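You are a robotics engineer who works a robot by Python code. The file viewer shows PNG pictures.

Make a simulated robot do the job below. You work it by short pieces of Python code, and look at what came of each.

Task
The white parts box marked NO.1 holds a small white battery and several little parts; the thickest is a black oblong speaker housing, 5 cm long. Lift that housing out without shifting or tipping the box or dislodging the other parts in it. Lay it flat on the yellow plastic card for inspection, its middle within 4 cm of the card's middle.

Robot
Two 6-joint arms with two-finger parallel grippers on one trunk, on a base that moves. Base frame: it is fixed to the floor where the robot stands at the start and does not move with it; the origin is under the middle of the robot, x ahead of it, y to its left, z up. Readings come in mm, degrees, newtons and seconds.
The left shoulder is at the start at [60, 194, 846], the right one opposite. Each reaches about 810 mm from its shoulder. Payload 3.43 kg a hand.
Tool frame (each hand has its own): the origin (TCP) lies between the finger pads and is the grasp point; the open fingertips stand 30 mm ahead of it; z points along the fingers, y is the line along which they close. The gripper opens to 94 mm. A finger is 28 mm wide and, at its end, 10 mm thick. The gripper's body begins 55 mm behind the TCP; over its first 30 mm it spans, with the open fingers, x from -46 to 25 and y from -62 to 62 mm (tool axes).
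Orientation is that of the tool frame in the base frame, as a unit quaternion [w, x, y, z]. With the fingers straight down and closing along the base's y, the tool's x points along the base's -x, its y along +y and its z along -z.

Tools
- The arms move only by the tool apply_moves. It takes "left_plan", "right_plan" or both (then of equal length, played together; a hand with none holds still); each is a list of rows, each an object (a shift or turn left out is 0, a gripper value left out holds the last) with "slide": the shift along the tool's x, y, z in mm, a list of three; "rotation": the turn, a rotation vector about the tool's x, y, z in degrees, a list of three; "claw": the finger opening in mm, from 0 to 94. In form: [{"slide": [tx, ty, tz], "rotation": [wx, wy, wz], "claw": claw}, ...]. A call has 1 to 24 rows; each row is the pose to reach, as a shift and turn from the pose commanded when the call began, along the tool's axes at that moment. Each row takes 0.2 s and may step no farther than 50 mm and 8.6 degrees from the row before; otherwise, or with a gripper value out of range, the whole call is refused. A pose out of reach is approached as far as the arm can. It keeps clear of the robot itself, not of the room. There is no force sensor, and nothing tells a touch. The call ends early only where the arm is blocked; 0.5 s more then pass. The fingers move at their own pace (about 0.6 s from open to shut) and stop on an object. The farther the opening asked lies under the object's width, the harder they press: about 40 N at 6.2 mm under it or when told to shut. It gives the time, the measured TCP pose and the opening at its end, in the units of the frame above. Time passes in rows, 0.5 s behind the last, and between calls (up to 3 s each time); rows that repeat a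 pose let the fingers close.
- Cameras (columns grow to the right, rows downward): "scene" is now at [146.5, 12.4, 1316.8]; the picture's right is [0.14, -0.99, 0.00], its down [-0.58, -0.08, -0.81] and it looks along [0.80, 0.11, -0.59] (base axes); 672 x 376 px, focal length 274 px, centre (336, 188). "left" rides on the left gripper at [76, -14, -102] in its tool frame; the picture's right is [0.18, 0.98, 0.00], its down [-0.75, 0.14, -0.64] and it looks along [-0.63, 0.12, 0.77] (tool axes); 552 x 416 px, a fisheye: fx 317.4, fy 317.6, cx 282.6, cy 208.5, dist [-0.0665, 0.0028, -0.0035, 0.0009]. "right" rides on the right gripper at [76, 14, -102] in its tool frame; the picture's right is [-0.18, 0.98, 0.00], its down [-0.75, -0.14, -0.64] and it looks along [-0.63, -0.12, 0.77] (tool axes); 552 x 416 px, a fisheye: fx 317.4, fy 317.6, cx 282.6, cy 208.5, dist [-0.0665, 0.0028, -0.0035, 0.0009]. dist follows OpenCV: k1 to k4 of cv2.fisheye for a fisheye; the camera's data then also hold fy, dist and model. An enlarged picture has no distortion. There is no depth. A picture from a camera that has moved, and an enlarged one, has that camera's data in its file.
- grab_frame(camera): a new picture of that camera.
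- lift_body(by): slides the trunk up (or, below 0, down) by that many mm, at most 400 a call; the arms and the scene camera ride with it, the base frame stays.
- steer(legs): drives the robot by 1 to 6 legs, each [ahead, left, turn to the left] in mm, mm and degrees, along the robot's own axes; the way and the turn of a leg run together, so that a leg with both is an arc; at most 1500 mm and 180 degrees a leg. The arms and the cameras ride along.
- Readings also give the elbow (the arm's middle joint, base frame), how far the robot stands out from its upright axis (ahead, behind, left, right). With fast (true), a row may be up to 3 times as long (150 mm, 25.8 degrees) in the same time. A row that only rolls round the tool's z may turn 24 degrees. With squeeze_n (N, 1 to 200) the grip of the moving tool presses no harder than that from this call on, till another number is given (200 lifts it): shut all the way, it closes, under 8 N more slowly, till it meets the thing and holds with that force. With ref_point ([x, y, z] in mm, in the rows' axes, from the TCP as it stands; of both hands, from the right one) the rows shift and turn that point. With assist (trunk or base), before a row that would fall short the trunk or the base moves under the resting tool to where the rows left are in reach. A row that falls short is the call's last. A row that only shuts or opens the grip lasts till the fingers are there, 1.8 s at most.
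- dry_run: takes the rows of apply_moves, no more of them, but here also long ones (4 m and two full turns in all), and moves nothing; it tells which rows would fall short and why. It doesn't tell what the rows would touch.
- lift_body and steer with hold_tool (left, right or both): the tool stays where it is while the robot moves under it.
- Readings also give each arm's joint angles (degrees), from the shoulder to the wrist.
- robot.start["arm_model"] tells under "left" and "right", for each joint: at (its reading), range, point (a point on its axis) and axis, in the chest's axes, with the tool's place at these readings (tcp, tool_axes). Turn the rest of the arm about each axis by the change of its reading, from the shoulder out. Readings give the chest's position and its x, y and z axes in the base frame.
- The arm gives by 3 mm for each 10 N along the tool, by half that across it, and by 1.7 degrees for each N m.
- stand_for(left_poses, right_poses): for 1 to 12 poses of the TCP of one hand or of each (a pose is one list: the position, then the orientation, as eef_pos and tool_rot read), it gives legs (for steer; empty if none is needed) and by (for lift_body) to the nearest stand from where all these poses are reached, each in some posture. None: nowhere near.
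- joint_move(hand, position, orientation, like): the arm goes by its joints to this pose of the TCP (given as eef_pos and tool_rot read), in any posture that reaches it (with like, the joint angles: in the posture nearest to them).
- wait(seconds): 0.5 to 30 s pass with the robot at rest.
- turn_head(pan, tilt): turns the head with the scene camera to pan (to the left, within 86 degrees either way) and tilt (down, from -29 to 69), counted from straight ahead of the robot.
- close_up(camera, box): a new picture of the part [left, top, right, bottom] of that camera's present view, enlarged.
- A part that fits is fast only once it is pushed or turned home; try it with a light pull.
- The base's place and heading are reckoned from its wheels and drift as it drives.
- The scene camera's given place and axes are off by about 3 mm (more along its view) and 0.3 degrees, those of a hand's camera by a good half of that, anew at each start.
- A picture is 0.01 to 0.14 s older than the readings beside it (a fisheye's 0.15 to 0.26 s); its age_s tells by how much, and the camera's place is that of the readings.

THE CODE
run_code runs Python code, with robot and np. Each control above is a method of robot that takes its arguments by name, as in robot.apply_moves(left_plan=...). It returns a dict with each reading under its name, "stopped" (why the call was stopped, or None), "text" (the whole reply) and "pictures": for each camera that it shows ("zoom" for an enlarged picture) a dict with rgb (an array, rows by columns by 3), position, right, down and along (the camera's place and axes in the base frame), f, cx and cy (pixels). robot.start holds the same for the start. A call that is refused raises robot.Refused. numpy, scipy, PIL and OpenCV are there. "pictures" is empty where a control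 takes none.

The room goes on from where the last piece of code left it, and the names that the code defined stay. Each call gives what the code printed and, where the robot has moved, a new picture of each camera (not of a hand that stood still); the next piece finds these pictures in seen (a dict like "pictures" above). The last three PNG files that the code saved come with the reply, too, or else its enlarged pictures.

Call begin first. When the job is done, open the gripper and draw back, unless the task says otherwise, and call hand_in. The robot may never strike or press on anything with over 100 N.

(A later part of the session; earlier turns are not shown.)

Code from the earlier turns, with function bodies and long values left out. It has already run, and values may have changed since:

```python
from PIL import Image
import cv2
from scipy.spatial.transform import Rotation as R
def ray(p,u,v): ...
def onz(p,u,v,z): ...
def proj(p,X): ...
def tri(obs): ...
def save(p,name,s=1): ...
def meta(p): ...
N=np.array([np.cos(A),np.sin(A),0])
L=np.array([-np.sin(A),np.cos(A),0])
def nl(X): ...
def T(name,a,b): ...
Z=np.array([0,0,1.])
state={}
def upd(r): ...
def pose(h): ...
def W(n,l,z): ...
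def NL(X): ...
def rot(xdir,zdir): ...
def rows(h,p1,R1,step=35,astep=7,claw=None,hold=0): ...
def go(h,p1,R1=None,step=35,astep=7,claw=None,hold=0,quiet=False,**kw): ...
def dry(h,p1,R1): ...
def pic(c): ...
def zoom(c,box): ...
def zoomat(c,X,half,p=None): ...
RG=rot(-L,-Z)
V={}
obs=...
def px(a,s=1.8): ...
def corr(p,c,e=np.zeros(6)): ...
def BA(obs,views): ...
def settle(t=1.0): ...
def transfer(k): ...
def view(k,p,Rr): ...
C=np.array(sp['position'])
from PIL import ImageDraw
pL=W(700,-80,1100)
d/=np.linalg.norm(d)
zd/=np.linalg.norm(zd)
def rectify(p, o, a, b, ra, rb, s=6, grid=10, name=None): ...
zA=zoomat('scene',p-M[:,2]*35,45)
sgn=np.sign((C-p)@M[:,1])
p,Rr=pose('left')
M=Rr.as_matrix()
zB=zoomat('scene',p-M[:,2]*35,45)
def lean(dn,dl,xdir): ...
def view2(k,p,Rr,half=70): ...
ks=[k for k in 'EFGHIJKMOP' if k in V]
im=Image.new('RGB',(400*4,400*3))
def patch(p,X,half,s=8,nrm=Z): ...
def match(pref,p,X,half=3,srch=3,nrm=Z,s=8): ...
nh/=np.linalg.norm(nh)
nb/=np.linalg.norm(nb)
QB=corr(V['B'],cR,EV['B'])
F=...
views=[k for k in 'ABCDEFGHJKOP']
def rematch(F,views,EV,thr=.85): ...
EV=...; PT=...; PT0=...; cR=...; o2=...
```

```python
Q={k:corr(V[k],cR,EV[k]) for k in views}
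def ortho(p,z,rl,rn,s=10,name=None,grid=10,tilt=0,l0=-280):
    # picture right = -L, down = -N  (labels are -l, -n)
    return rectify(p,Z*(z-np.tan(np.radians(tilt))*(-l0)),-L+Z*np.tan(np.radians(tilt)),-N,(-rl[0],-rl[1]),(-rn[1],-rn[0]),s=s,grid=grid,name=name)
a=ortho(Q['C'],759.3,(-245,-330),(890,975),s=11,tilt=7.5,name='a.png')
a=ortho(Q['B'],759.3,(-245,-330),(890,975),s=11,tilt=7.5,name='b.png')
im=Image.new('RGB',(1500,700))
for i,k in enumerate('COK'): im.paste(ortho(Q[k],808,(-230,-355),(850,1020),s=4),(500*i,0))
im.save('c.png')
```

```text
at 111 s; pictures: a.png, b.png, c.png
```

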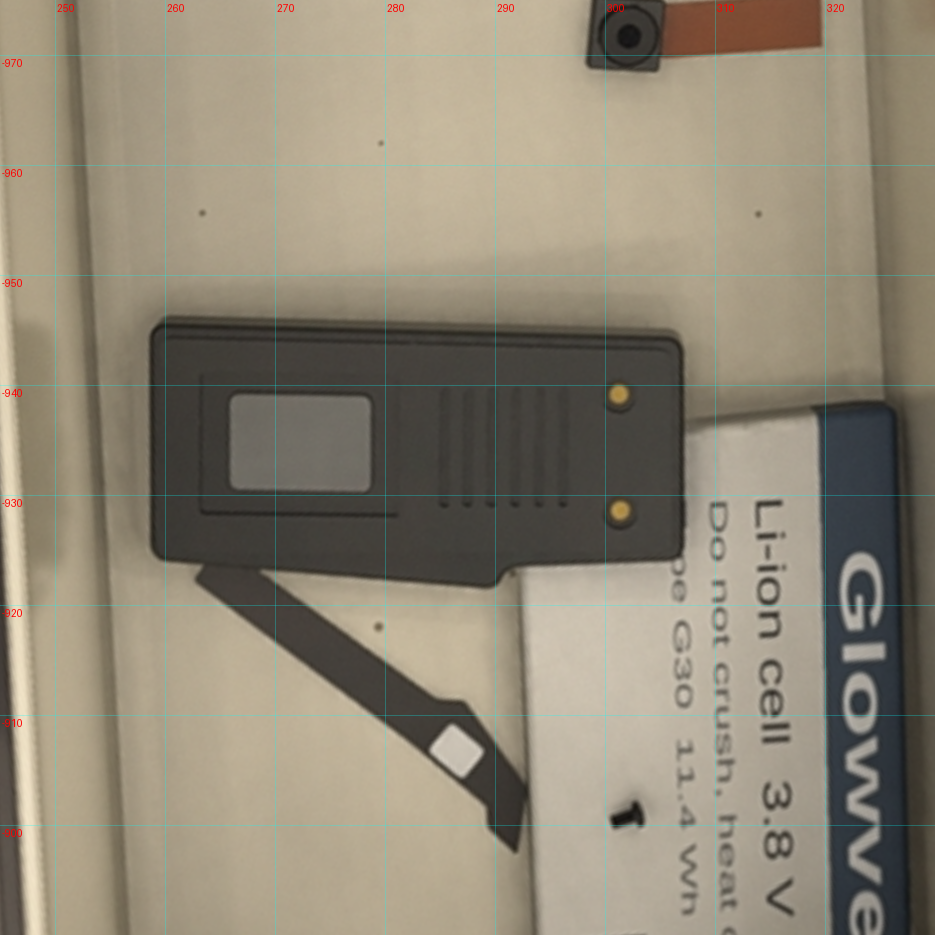

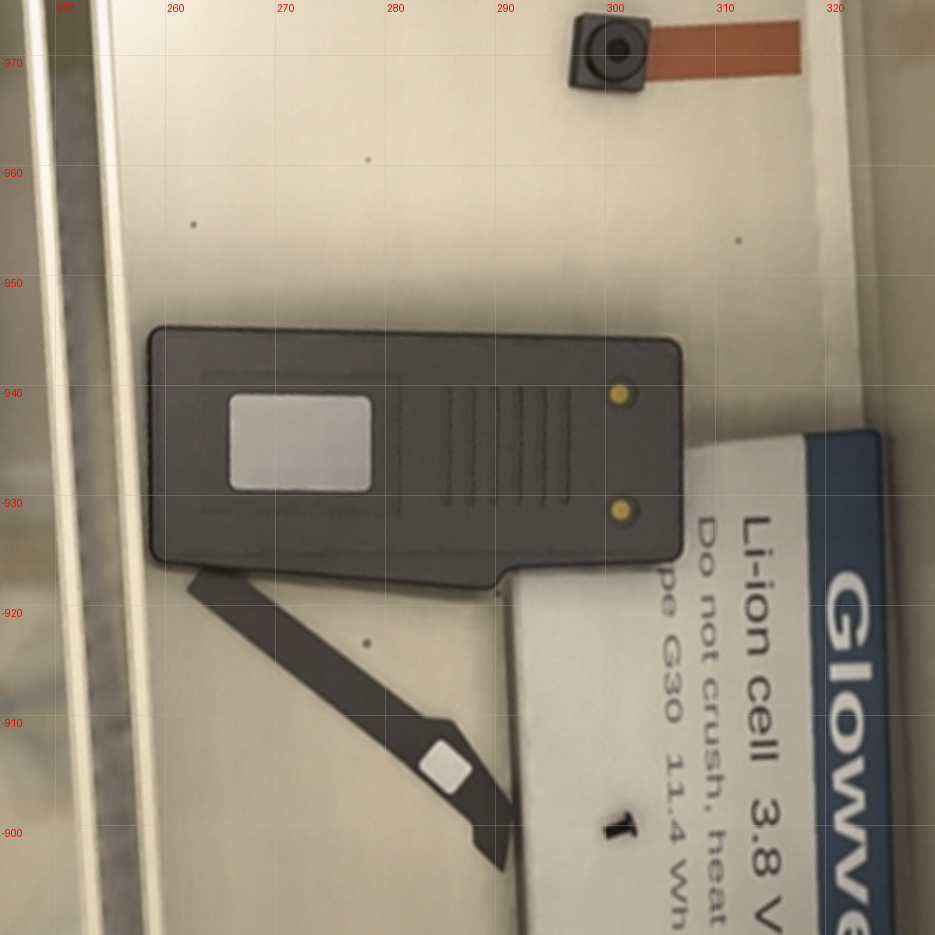

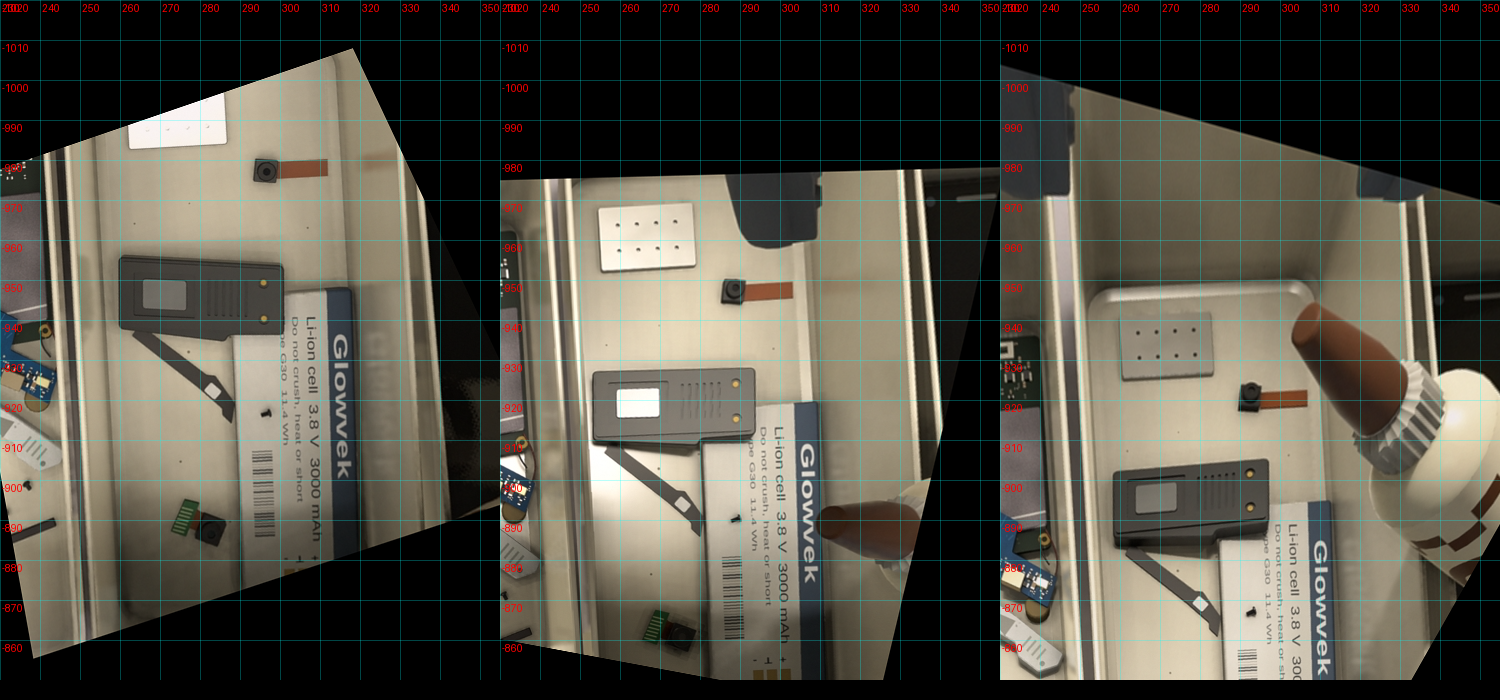

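```python
yaw=np.radians(2.5)
RGr=lean(3,3,-L*np.cos(yaw)-N*np.sin(yaw));MG=RGr.as_matrix()
TIP=W(933.3,-277,755.4);PG=TIP-MG[:,2]*30
print('tube tip in tool',MG.T@(PT['tip']-PG))
print(dry('right',PG,RGr))
def fine(p,Rr=None,n=3,tol=0.5,**kw):
    Rr=Rr or RGr
    for i in range(n):
        go('right',p,Rr,quiet=True,**kw);settle(0.8)
        e=pose('right')[0]-p;a=np.degrees((pose('right')[1].inv()*Rr).magnitude())
        if np.abs(e).max()<tol and a<0.35:break
    print('at',NL(pose('right')[0]),'err',NL(e),'ang %.2f'%a,'grip',state['right_grip_width'],'n',i+1)
fine(PG-MG[:,2]*150,claw=21)
save(pic('right'),'a.png',2)
save(zoomat('scene',pose('right')[0],35),'b.png',1.5)
fine(PG-MG[:,2]*150,claw=31,n=1)
p,Rr=pose('right');M=Rr.as_matrix()
zf=zoomat('right',p+M[:,2]*30,70);qf=corr(zf,cR)
im=Image.fromarray(zf['rgb']).resize((1104,1104),Image.LANCZOS);dr=ImageDraw.Draw(im)
g=state['right_grip_width']/2
for sy in(-1,1):
    c=[(14,g,30),(-14,g,30),(-14,g+10,30),(14,g+10,30),(14,g,30),(14,g,10)]
    for q,col in((zf,'red'),(qf,'lime')):
        uv=(proj(q,[p+M@np.array([x,y*sy,z]) for x,y,z in c])+.5)*2-.5;dr.line([tuple(x) for x in uv],fill=col)
im.save('c.png')
```

```text
tube tip in tool [ 21.5  58.1 -76.3]
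every row is in reach
at [ 942.8 -266.   935. ] err [0.1 1.6 0.1] ang 0.26 grip 21.4 n 3
at [ 942.7 -268.7  935.3] err [ 0.  -1.1  0.4] ang 0.52 grip 31.2 n 1
at 119 s; pictures: scene, right, a.png, b.png, c.png
```

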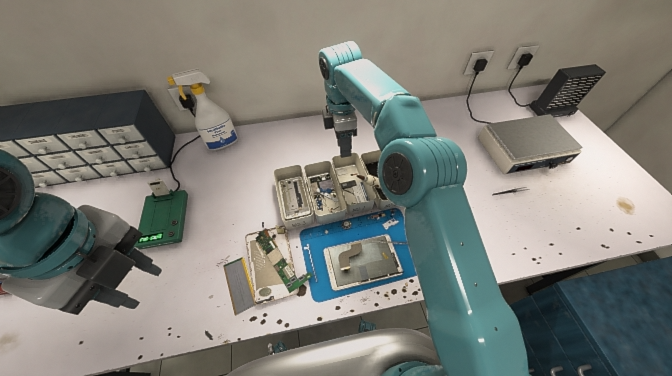

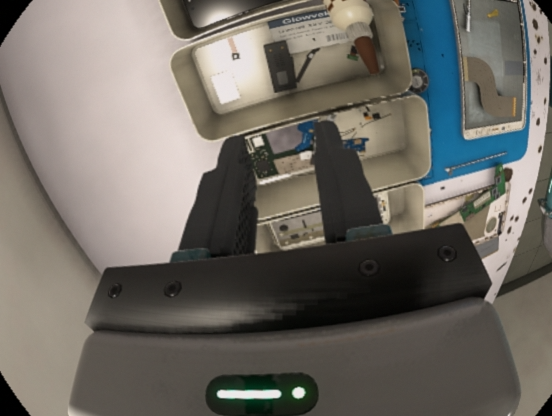

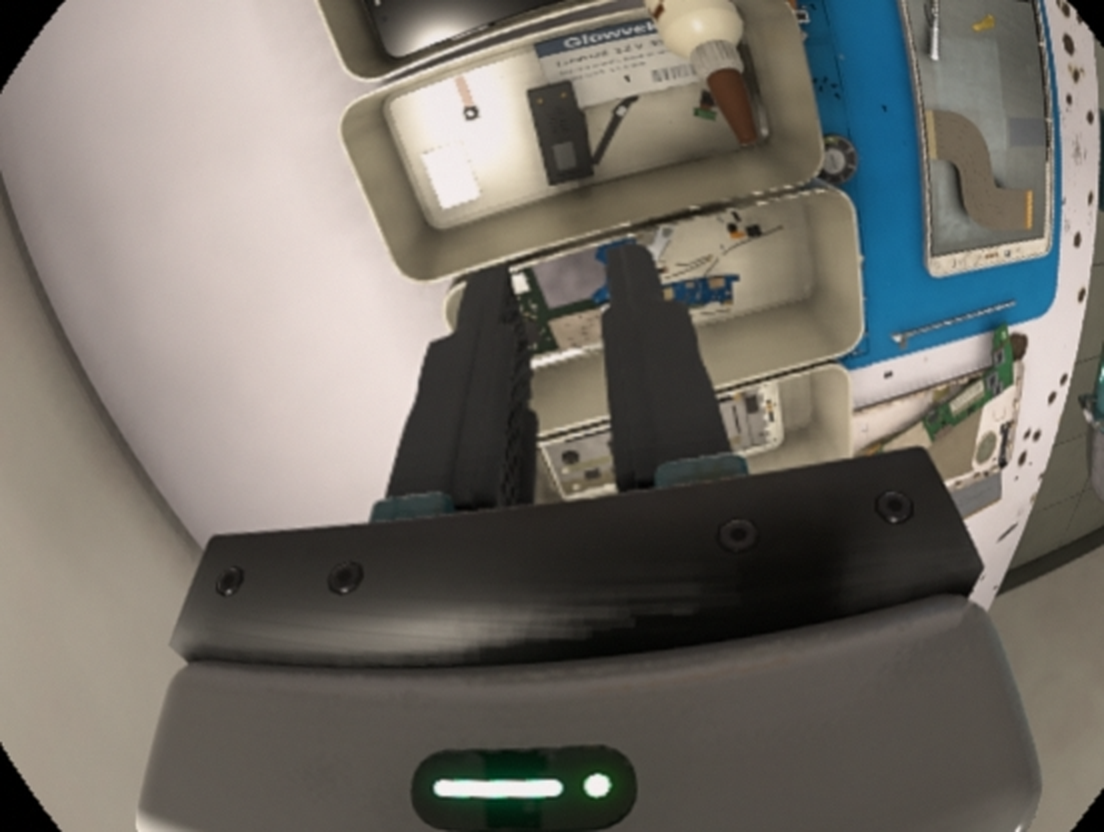

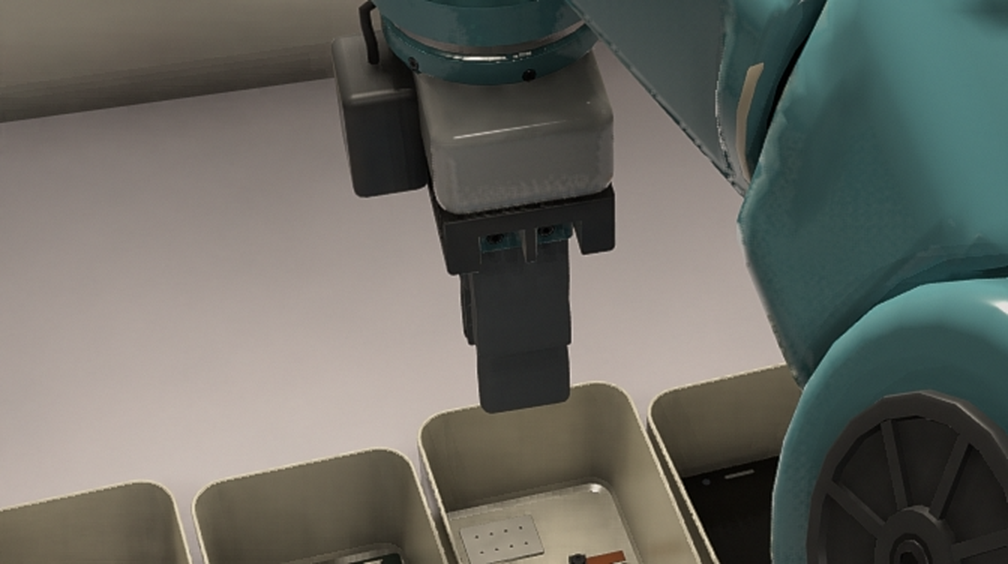

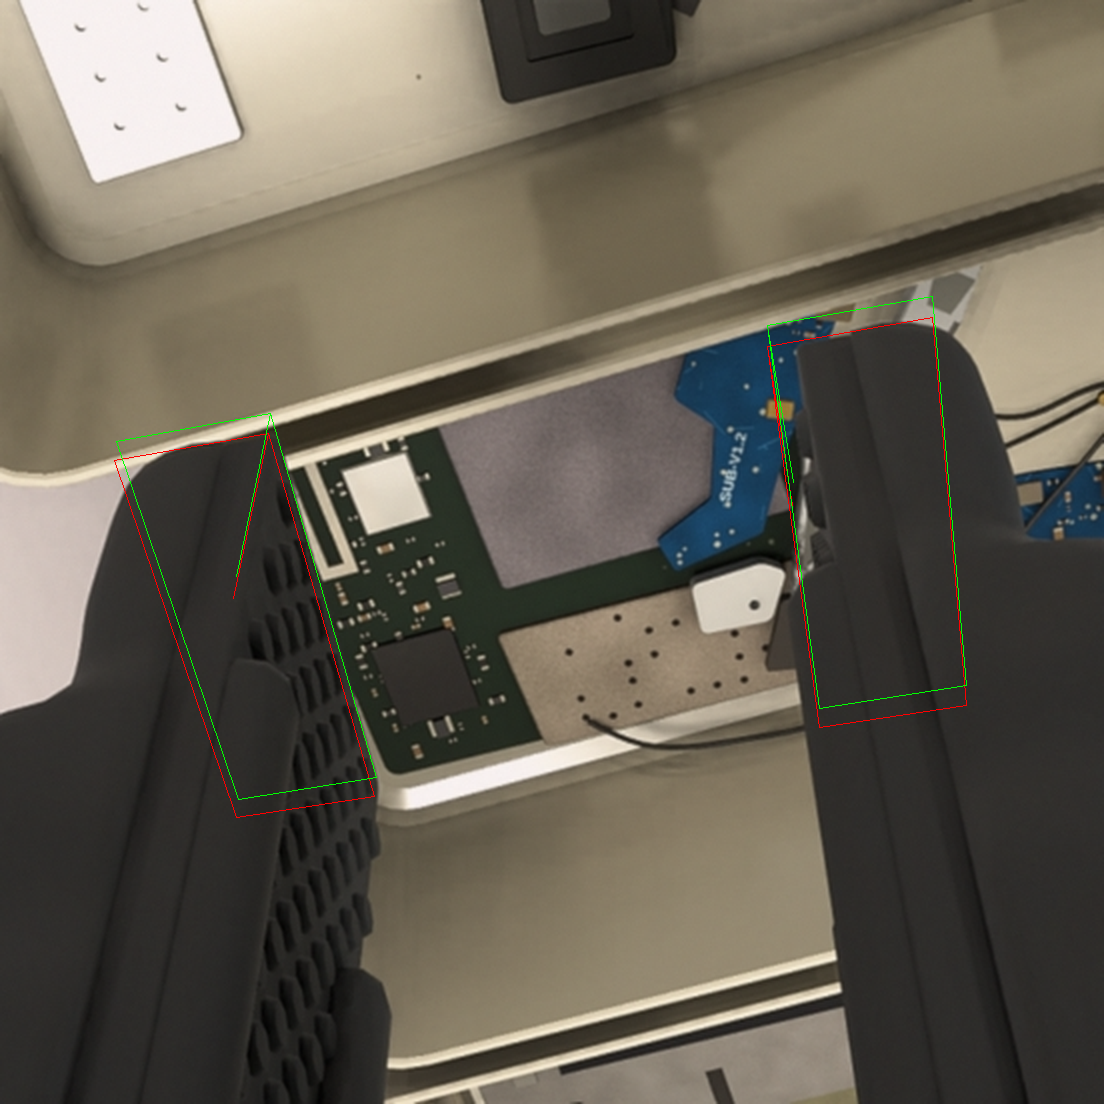

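```python
def fine(p,Rr=None,n=4,tol=0.6,gain=0.6,step=15,**kw):
    Rr=Rr or RGr
    for i in range(n):
        p0,R0=pose('right');g=1 if i==0 else gain
        go('right',p0+(p-p0)*g,R0*R.from_rotvec((R0.inv()*Rr).as_rotvec()*g),quiet=True,step=step,**kw);settle(0.8)
        e=pose('right')[0]-p;a=(Rr.inv()*pose('right')[1]).as_rotvec(degrees=True)
        print('  at',NL(pose('right')[0]),'err',NL(e),'ang',np.round(a,2).tolist(),'grip',state['right_grip_width'])
        if np.abs(e).max()<tol and np.abs(a).max()<0.4:break
def snap(k,half=70):
    V[k]=zoomat('right',W(928,-287,757),half);V[k]['pose']=pose('right');views.append(k)
def refit():
    global cR,PT,PT0,EV,o2
    o2=rematch(F,views,EV);print({n:''.join(o2[n]) for n in o2})
    o2={n:o for n,o in o2.items() if len(o)>=3}
    for n in ['FL','NL','FR','NR','notch','batFR','tip','stripend','dot1']:o2[n]=obs[n]
    cR,PT,PT0,EV=BA(o2,views)
    for n in F:
        if n in PT:F[n]=(PT[n],)+F[n][1:]
    for n in ['brassN','brassF','stripsq','win','txt3','flex','dot1','tip']: print(n,NL(PT[n]))
snap('Q')
fine(PG-MG[:,2]*105);snap('R')
fine(PG-MG[:,2]*65);snap('S')
refit()
save(V['S'],'a.png',1.8);save(pic('right'),'b.png',2)
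```

```text
at [ 940.7 -271.2  888.8] err [ 0.3 -1.2 -1.2] ang [-0.05, 0.13, 0.29] grip 31.2
  at [ 940.6 -271.3  888.8] err [ 0.3 -1.3 -1.2] ang [-0.05, 0.13, 0.29] grip 31.2
  at [ 939.8 -269.1  890.2] err [-0.5  0.9  0.2] ang [0.15, -0.4, -0.29] grip 31.2
  at [ 941.2 -269.   888.4] err [ 0.8  0.9 -1.6] ang [0.05, 0.07, 0.13] grip 31.2
  at [ 936.4 -273.7  853.2] err [-1.8 -1.7  3.1] ang [-0.03, 0.15, -0.45] grip 31.2
  at [ 938.  -270.3  849.1] err [-0.3  1.7 -1. ] ang [0.05, -0.34, -0.04] grip 31.2
  at [ 937.1 -272.7  850.8] err [-1.2 -0.6  0.7] ang [0.02, 0.23, 0.04] grip 31.2
  at [ 938.2 -273.5  850.5] err [-0.1 -1.4  0.4] ang [0.02, 0.23, 0.04] grip 31.2
{'brassN': 'ABCDEGHJKOPQRS', 'brassF': 'ABCDEGHJKOPQRS', 'stripsq': 'ABCDFGHJKOQRS', 'win': 'ABCDEFGHJKOPQRS', 'bar1': 'BCDGHOQRS', 'bar2': 'BCOP', 'txt1': 'BCDGHJKOPQRS', 'txt2': 'ABCDGHKOQRS', 'txt3': 'ABCDEGHJOPQRS', 'green': 'BCFGHKOPQR', 'shield': 'BCDHOPRS', 'flex': 'ABCJKOP'}
c [-0.41, 1.46, -0.46, 0.01, 0.1, 0.08] rms 0.5099211948230378 sd pt [0.3 0.3 1.1]
[[-0.02, 0.03, -0.12, -0.06, 0.02, 0.02], [0.05, -0.6, -0.11, -0.09, -0.03, -0.03], [0.09, 0.36, 0.07, 0.13, -0.03, -0.01], [-0.2, -0.2, -0.03, -0.03, 0.15, 0.02], [-0.33, 0.26, 0.11, 0.12, 0.14, 0.02], [0.08, -0.04, -0.02, -0.01, -0.03, 0.01], [0.08, 0.27, 0.1, 0.1, -0.02, 0.0], [-0.07, -0.24, 0.13, -0.06, 0.04, -0.01], [0.05, -0.06, 0.09, -0.01, -0.04, -0.01], [-0.32, 0.11, 0.01, 0.03, 0.05, 0.01], [0.41, -0.03, 0.05, -0.01, -0.16, -0.0], [-0.12, 0.13, -0.17, 0.03, 0.05, 0.05], [0.19, -0.26, 0.08, -0.08, -0.05, -0.0], [0.46, -0.22, -0.15, -0.07, -0.14, 0.0], [-0.27, 0.4, -0.05, 0.07, 0.05, 0.0]]
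brassN [ 928.5 -301.3  762.5]
brassF [ 939.1 -301.3  762.5]
stripsq [ 904.5 -286.8  753.5]
win [ 934.9 -272.4  758.7]
txt3 [ 908.5 -309.   756.8]
flex [ 971.5 -321.2  752.6]
dot1 [ 915.9 -279.7  752.6]
tip [ 879.9 -290.4  865.7]
at 131 s; pictures: scene, right, a.png, b.png
```

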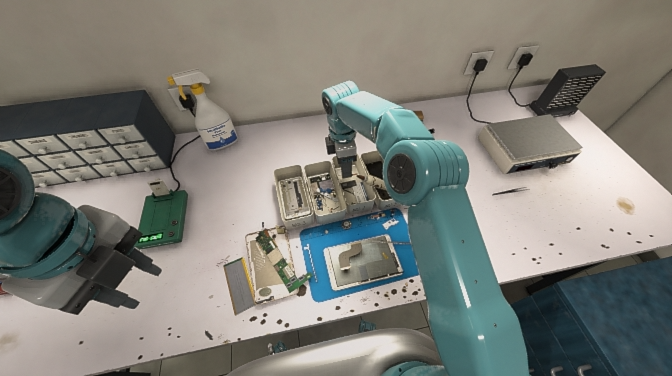

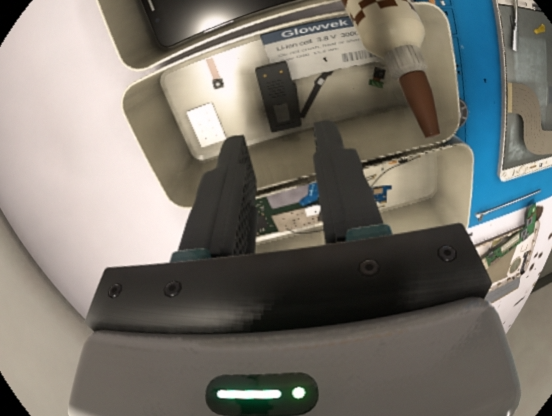

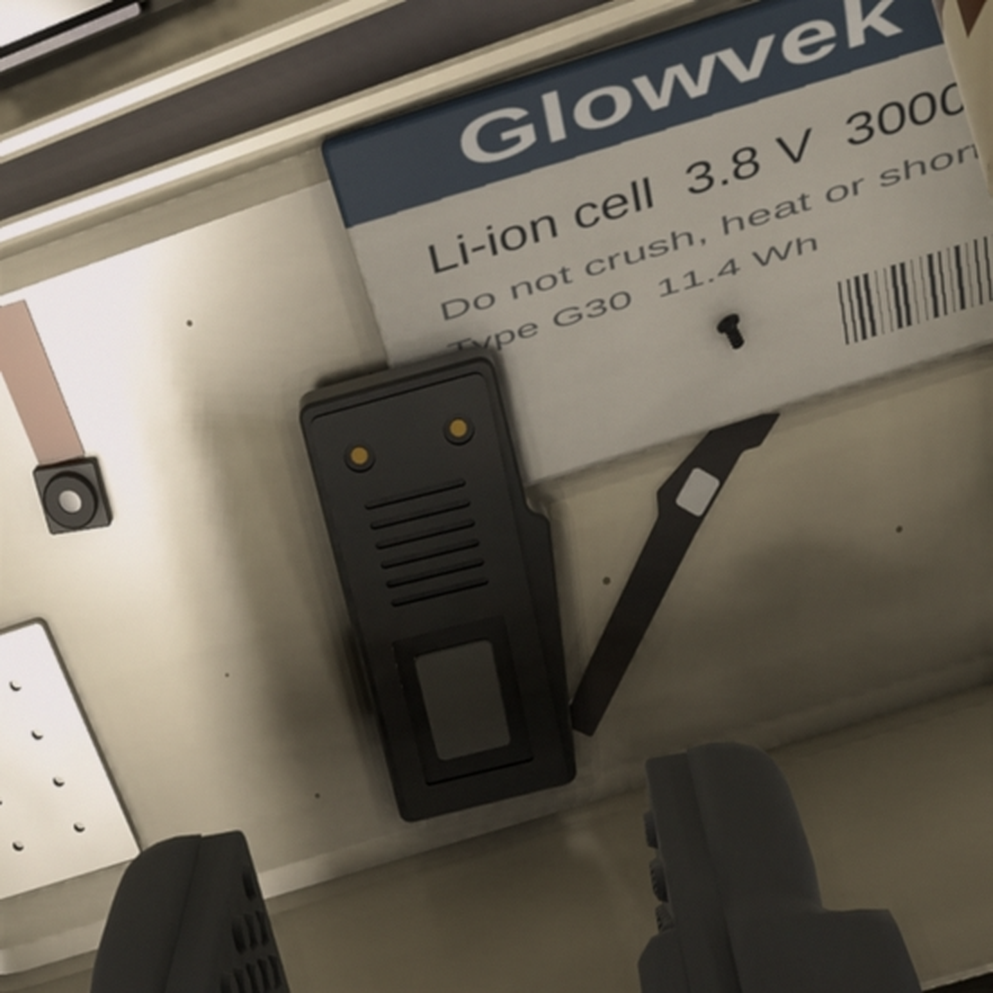

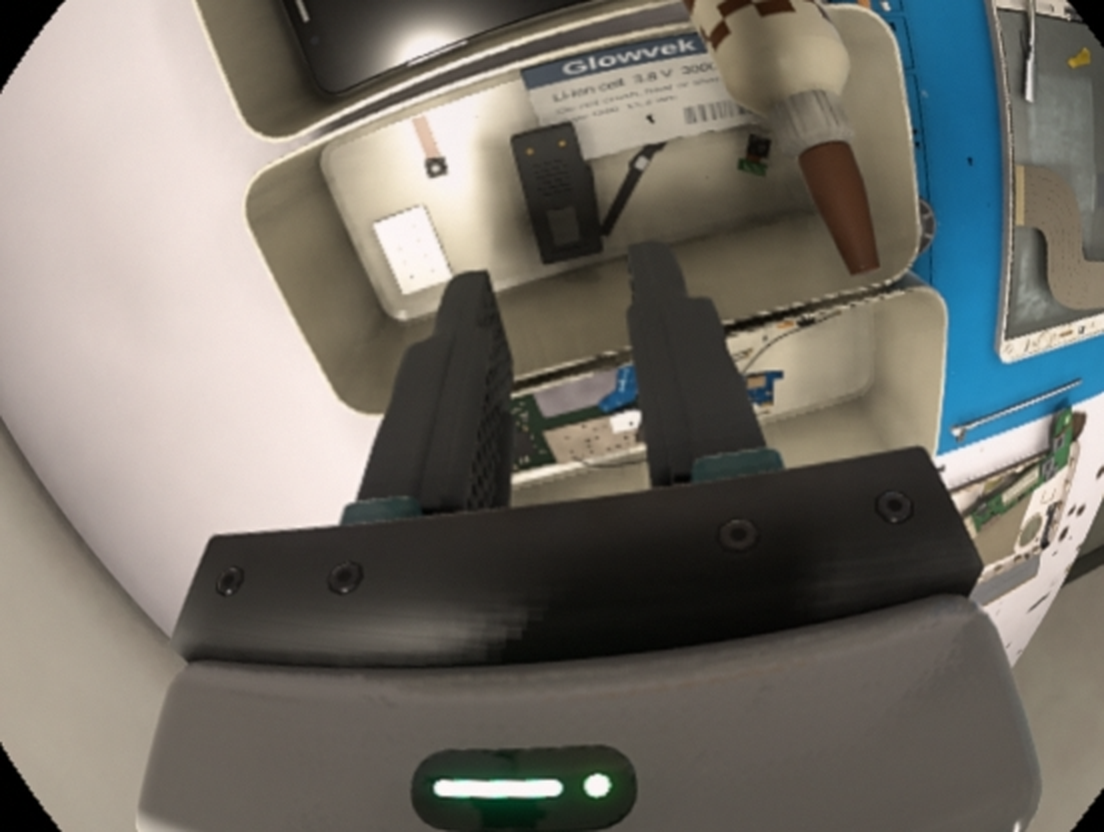

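```python
def stepto(p,Rr=None,step=6,**kw):
    go('right',p,Rr or pose('right')[1],quiet=True,step=step,**kw);settle(0.8)
    pp,Rm=pose('right');M=Rm.as_matrix();tip=pp+M[:,2]*30
    print('tips',NL(tip),'err',NL(pp-p),'ang',np.round((RGr.inv()*Rm).as_rotvec(degrees=True),2).tolist(),'grip',state['right_grip_width'],'tube in tool',M.T@(PT['tip']-pp))
stepto(PG-MG[:,2]*45);snap('T')
stepto(PG-MG[:,2]*28);snap('U')
pr=pic('right');save(pr,'a.png',2)
print(proj(corr(pr,cR),PT['tip'])*2)
save(zoomat('scene',W(910,-285,820),32),'b.png',1.6)
save(V['U'],'c.png',1.8)
```

```text
tips [ 936.7 -273.4  799.5] err [ 1.1  1.4 -0.8] ang [-0.14, 0.2, 0.13] grip 31.2 tube in tool [ 23.2  59.3 -31.9]
tips [ 934.1 -276.   784. ] err [-0.6 -0.3  0.7] ang [-0.14, 0.2, 0.13] grip 31.2 tube in tool [ 21.4  57.7 -47.7]
[[954.  392.2]]
at 135 s; pictures: scene, right, a.png, b.png, c.png
```

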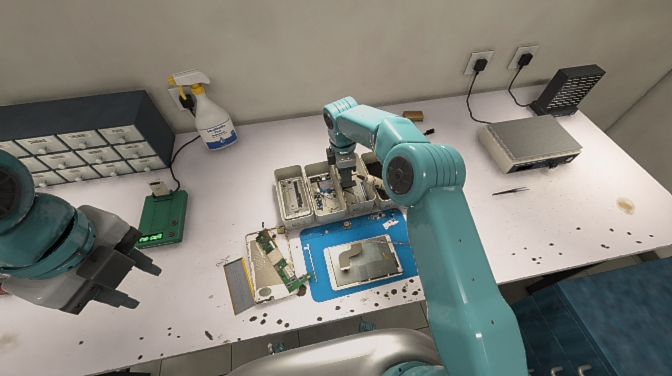

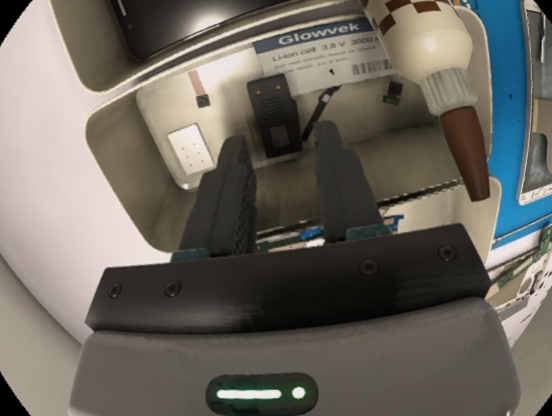

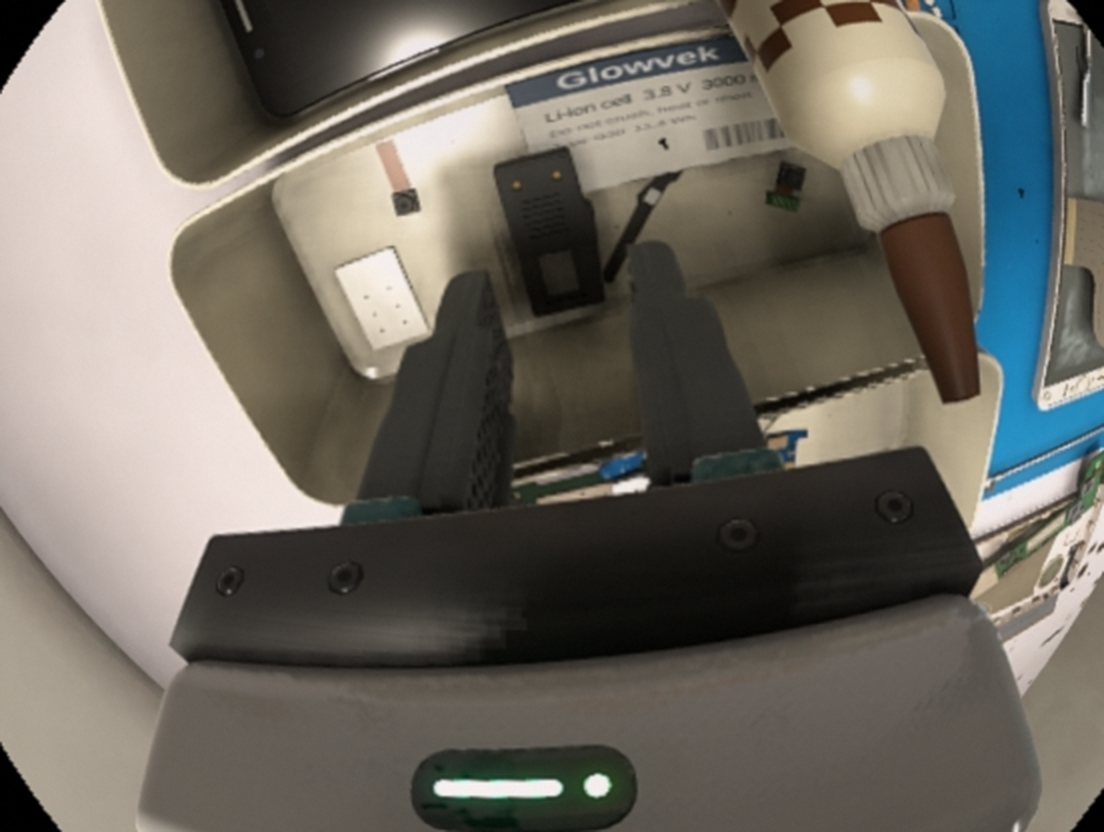

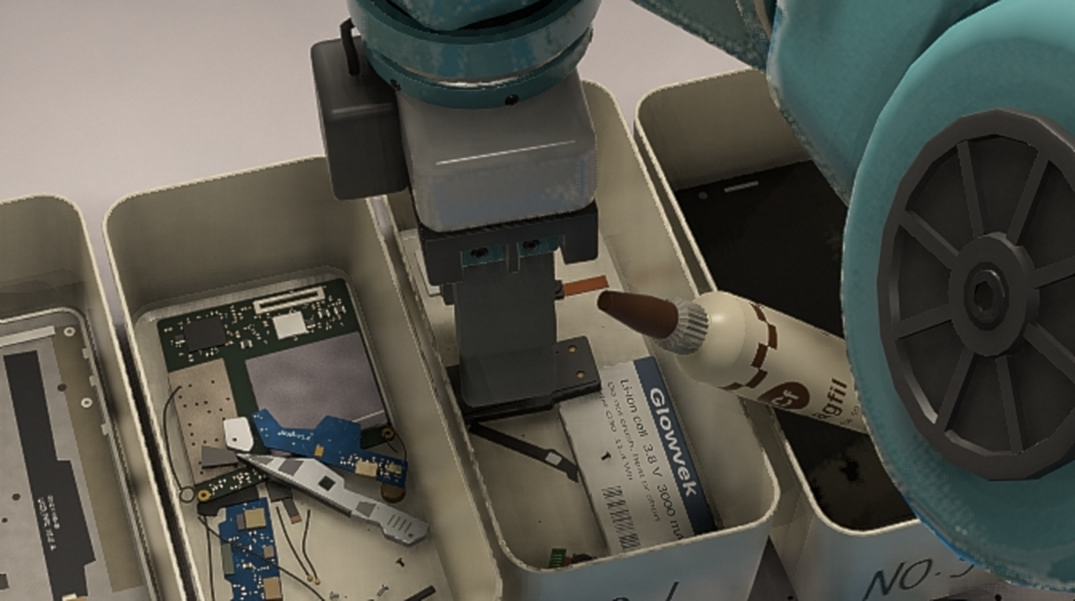

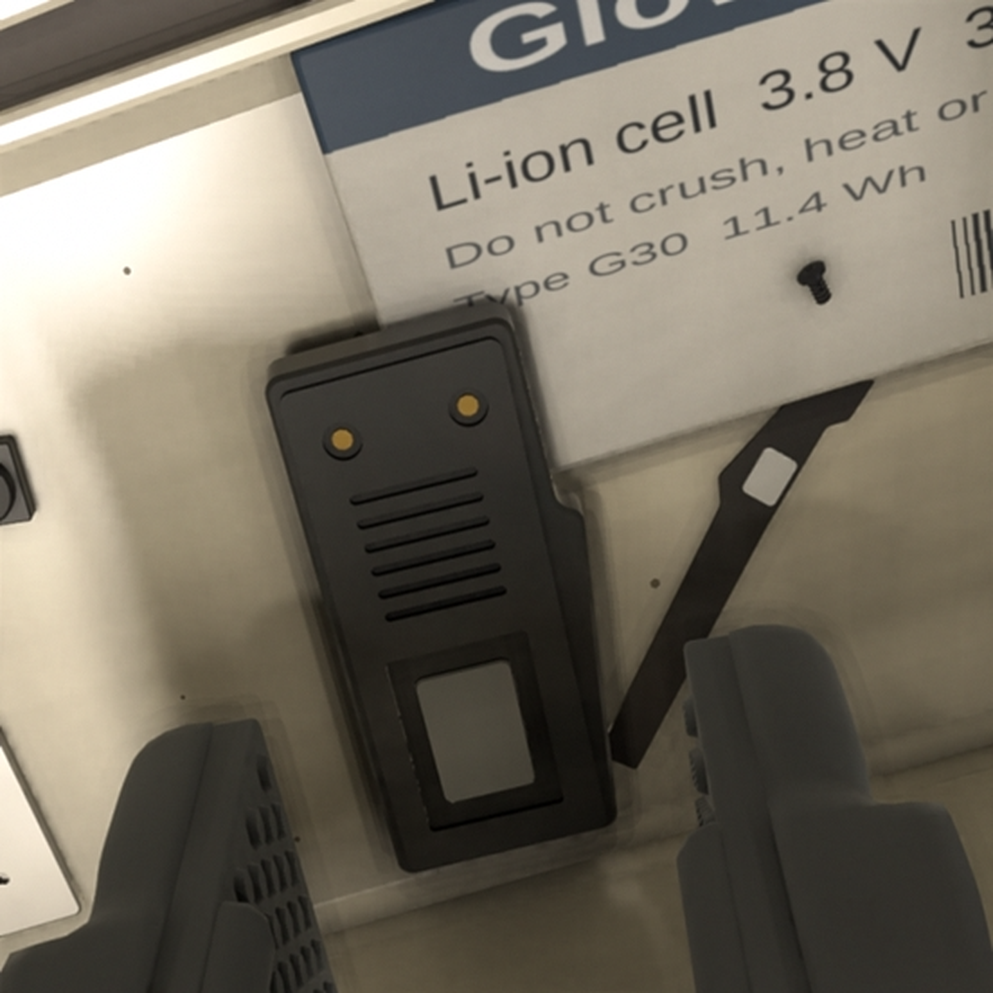

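```python
stepto(PG-MG[:,2]*12,step=4);snap('W',55)
refit()
pr=pic('right');save(pr,'a.png',2)
save(zoomat('scene',W(910,-285,800),30),'b.png',1.6)
save(V['W'],'c.png',1.8)
p,Rr=pose('right');M=Rr.as_matrix()
for n in ['FL','NL','FR','NR','notch','brassN','brassF','win','dot1','stripend']:print(n,M.T@(PT[n]-p))
```

```text
tips [ 933.4 -275.2  766.3] err [-0.4  1.2 -1.1] ang [-0.14, 0.2, 0.13] grip 31.2 tube in tool [ 23.2  57.9 -65.3]
{'brassN': 'ABCDEGHJKOPQRSTU', 'brassF': 'ABCDEGHJKOPQRSTU', 'stripsq': 'ABCDFGHJKOQRSTUW', 'win': 'ABCDEFGHJKOPQRSTUW', 'bar1': 'BCDGHOQRST', 'bar2': 'BCOP', 'txt1': 'BCDGHJKOPQRSTU', 'txt2': 'ABCDGKOQRST', 'txt3': 'ABCDEGHJOPQRST', 'green': 'BCFGHKOPQ', 'shield': 'BCDHOPRS', 'flex': 'ABCGJKOP'}
c [-0.44, 1.23, -0.49, -0.03, 0.11, 0.1] rms 0.5046695923081618 sd pt [0.3 0.3 1. ]
[[-0.02, 0.04, -0.14, -0.06, 0.02, 0.02], [0.04, -0.63, -0.12, -0.08, -0.01, -0.02], [0.05, 0.35, 0.03, 0.14, -0.02, -0.01], [-0.21, -0.16, -0.03, -0.02, 0.15, 0.02], [-0.34, 0.28, 0.11, 0.14, 0.15, 0.02], [0.08, -0.02, -0.02, -0.01, -0.03, 0.01], [0.07, 0.3, 0.16, 0.1, -0.02, -0.01], [-0.09, -0.2, 0.11, -0.05, 0.04, -0.0], [0.06, -0.04, 0.09, -0.01, -0.04, -0.01], [-0.32, 0.11, 0.02, 0.03, 0.04, 0.02], [0.42, -0.02, 0.05, -0.01, -0.16, 0.0], [-0.1, 0.15, -0.19, 0.04, 0.05, 0.04], [0.18, -0.22, 0.07, -0.07, -0.05, -0.01], [0.45, -0.17, -0.14, -0.05, -0.13, 0.01], [-0.31, 0.49, -0.03, 0.08, 0.06, -0.01], [-0.26, 0.11, 0.43, 0.03, 0.06, 0.01], [0.67, -0.23, -0.1, -0.05, -0.08, -0.02], [-0.02, -0.15, -0.22, -0.04, -0.01, 0.01]]
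brassN [ 928.5 -301.3  762.6]
brassF [ 939.1 -301.2  762.6]
stripsq [ 904.5 -286.7  753.6]
win [ 934.9 -272.4  758.8]
txt3 [ 908.5 -308.8  756.9]
flex [ 971.3 -321.   752.8]
dot1 [ 915.9 -279.6  752.8]
tip [ 879.9 -290.3  865.6]
FL [-17.3 -11.3  38.5]
NL [-16.6   9.4  38.6]
FR [ 30.5 -11.7  34. ]
NR [31.3  7.3 33.8]
notch [14.4 10.6 36.4]
brassN [26.   3.5 35.4]
brassF [25.4 -7.  34.8]
win [-3.3 -1.7 37.2]
dot1 [ 4.4 16.5 44.7]
stripend [-12.7  12.1  43.6]
at 137 s; pictures: scene, right, a.png, b.png, c.png
```

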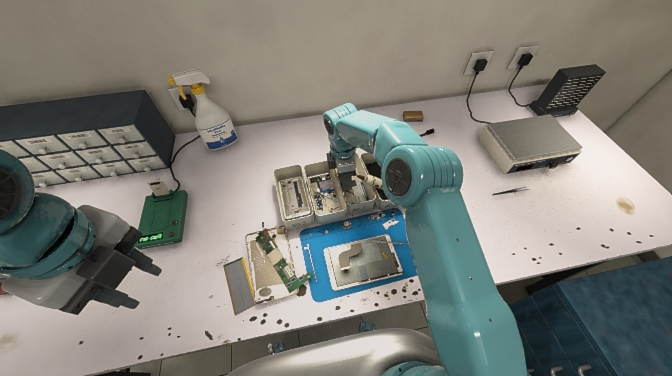

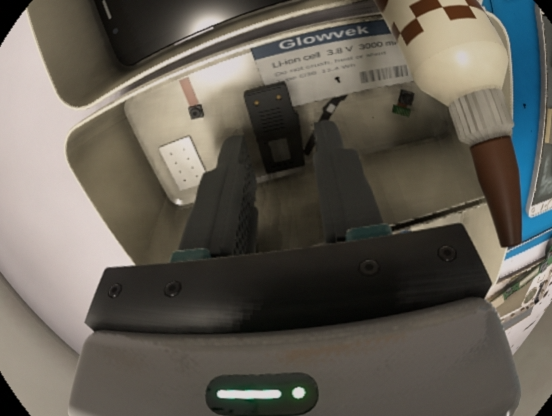

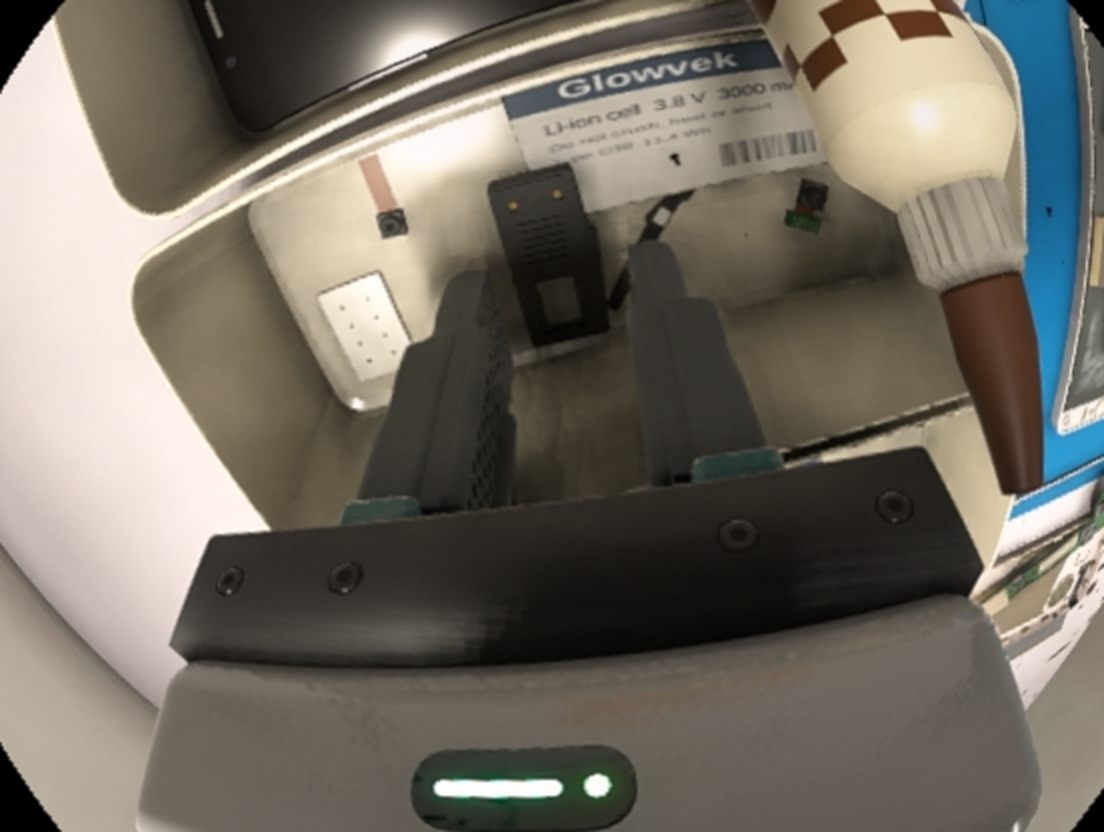

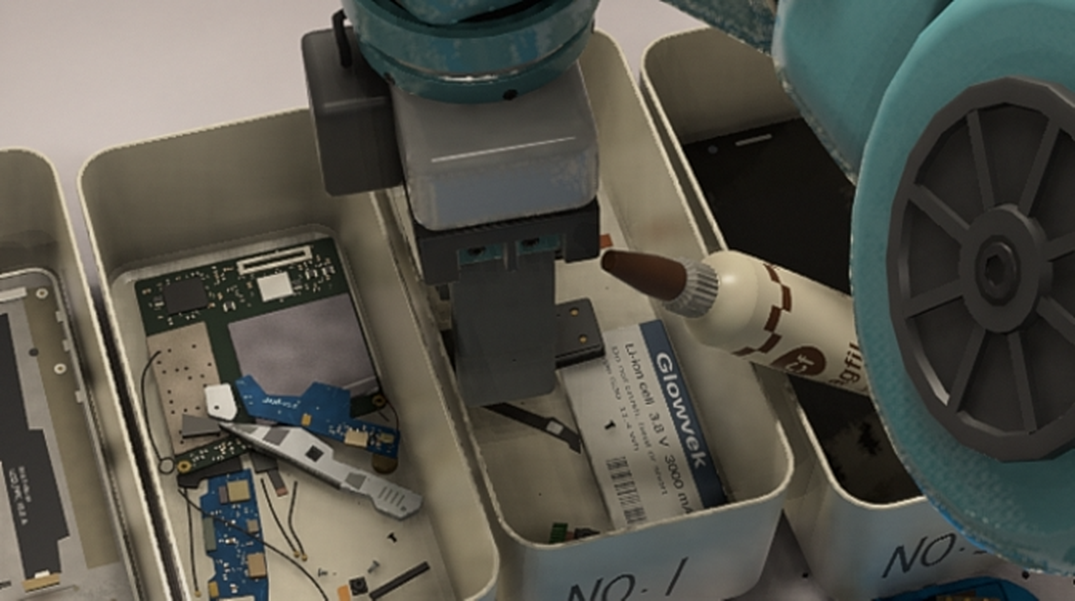

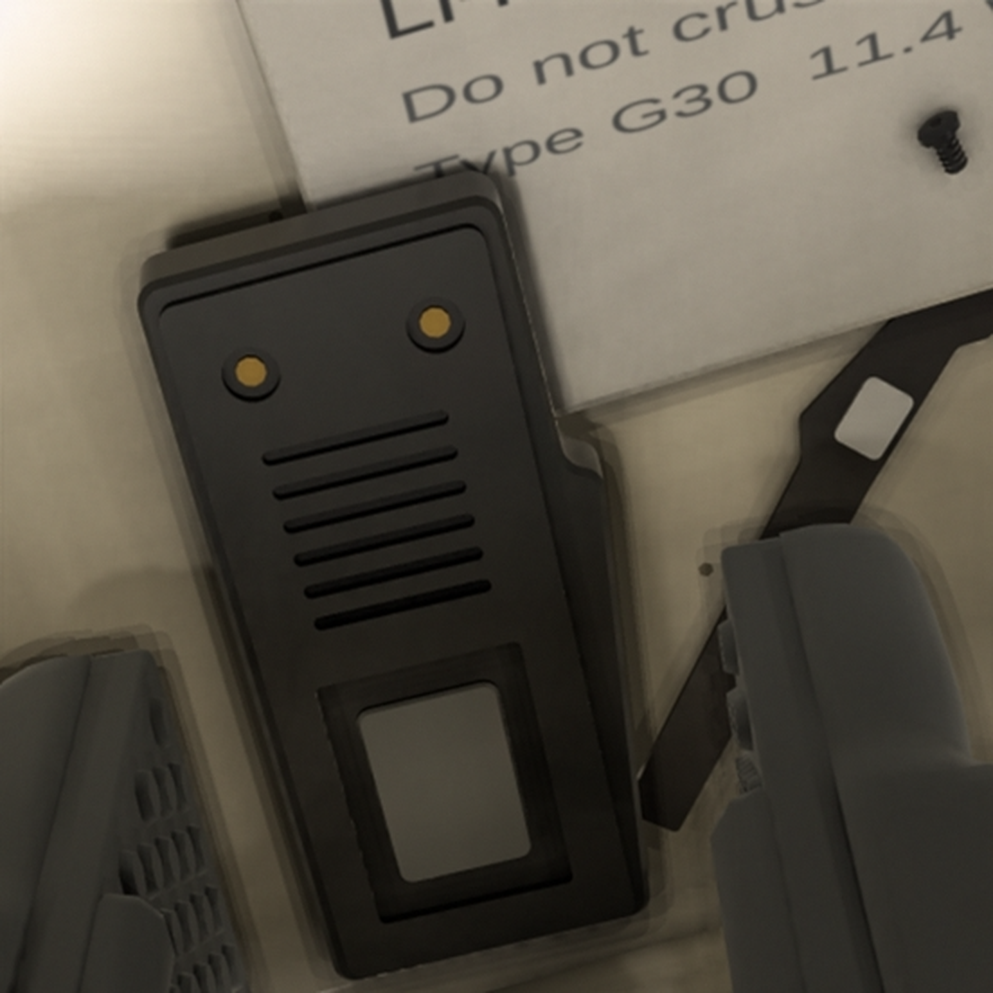

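```python
def tips():
    pp,Rm=pose('right');return pp+Rm.as_matrix()[:,2]*30
def nudge(dn,dl,dz,step=2,**kw):
    stepto(pose('right')[0]+W(dn,dl,dz),step=step,**kw)
nudge(-0.3,-1.2,-6)
t=NL(tips());nudge(np.clip(933.2-t[0],-.7,.7)*.7,np.clip(-276.8-t[1],-1,1)*.7,756.4-t[2])
snap('X',55)
save(pic('right'),'a.png',2)
save(zoomat('scene',W(910,-285,790),30),'b.png',1.6)
save(V['X'],'c.png',1.8)
```

```text
tips [ 934.1 -276.2  760.3] err [1.  0.3 0. ] ang [-0.14, 0.2, 0.13] grip 31.2 tube in tool [ 22.5  58.9 -71.2]
tips [ 933.5 -276.9  756.3] err [-0.1 -0.3 -0.1] ang [-0.14, 0.2, 0.13] grip 31.2 tube in tool [ 22.   58.5 -75.3]
at 141 s; pictures: scene, right, a.png, b.png, c.png
```

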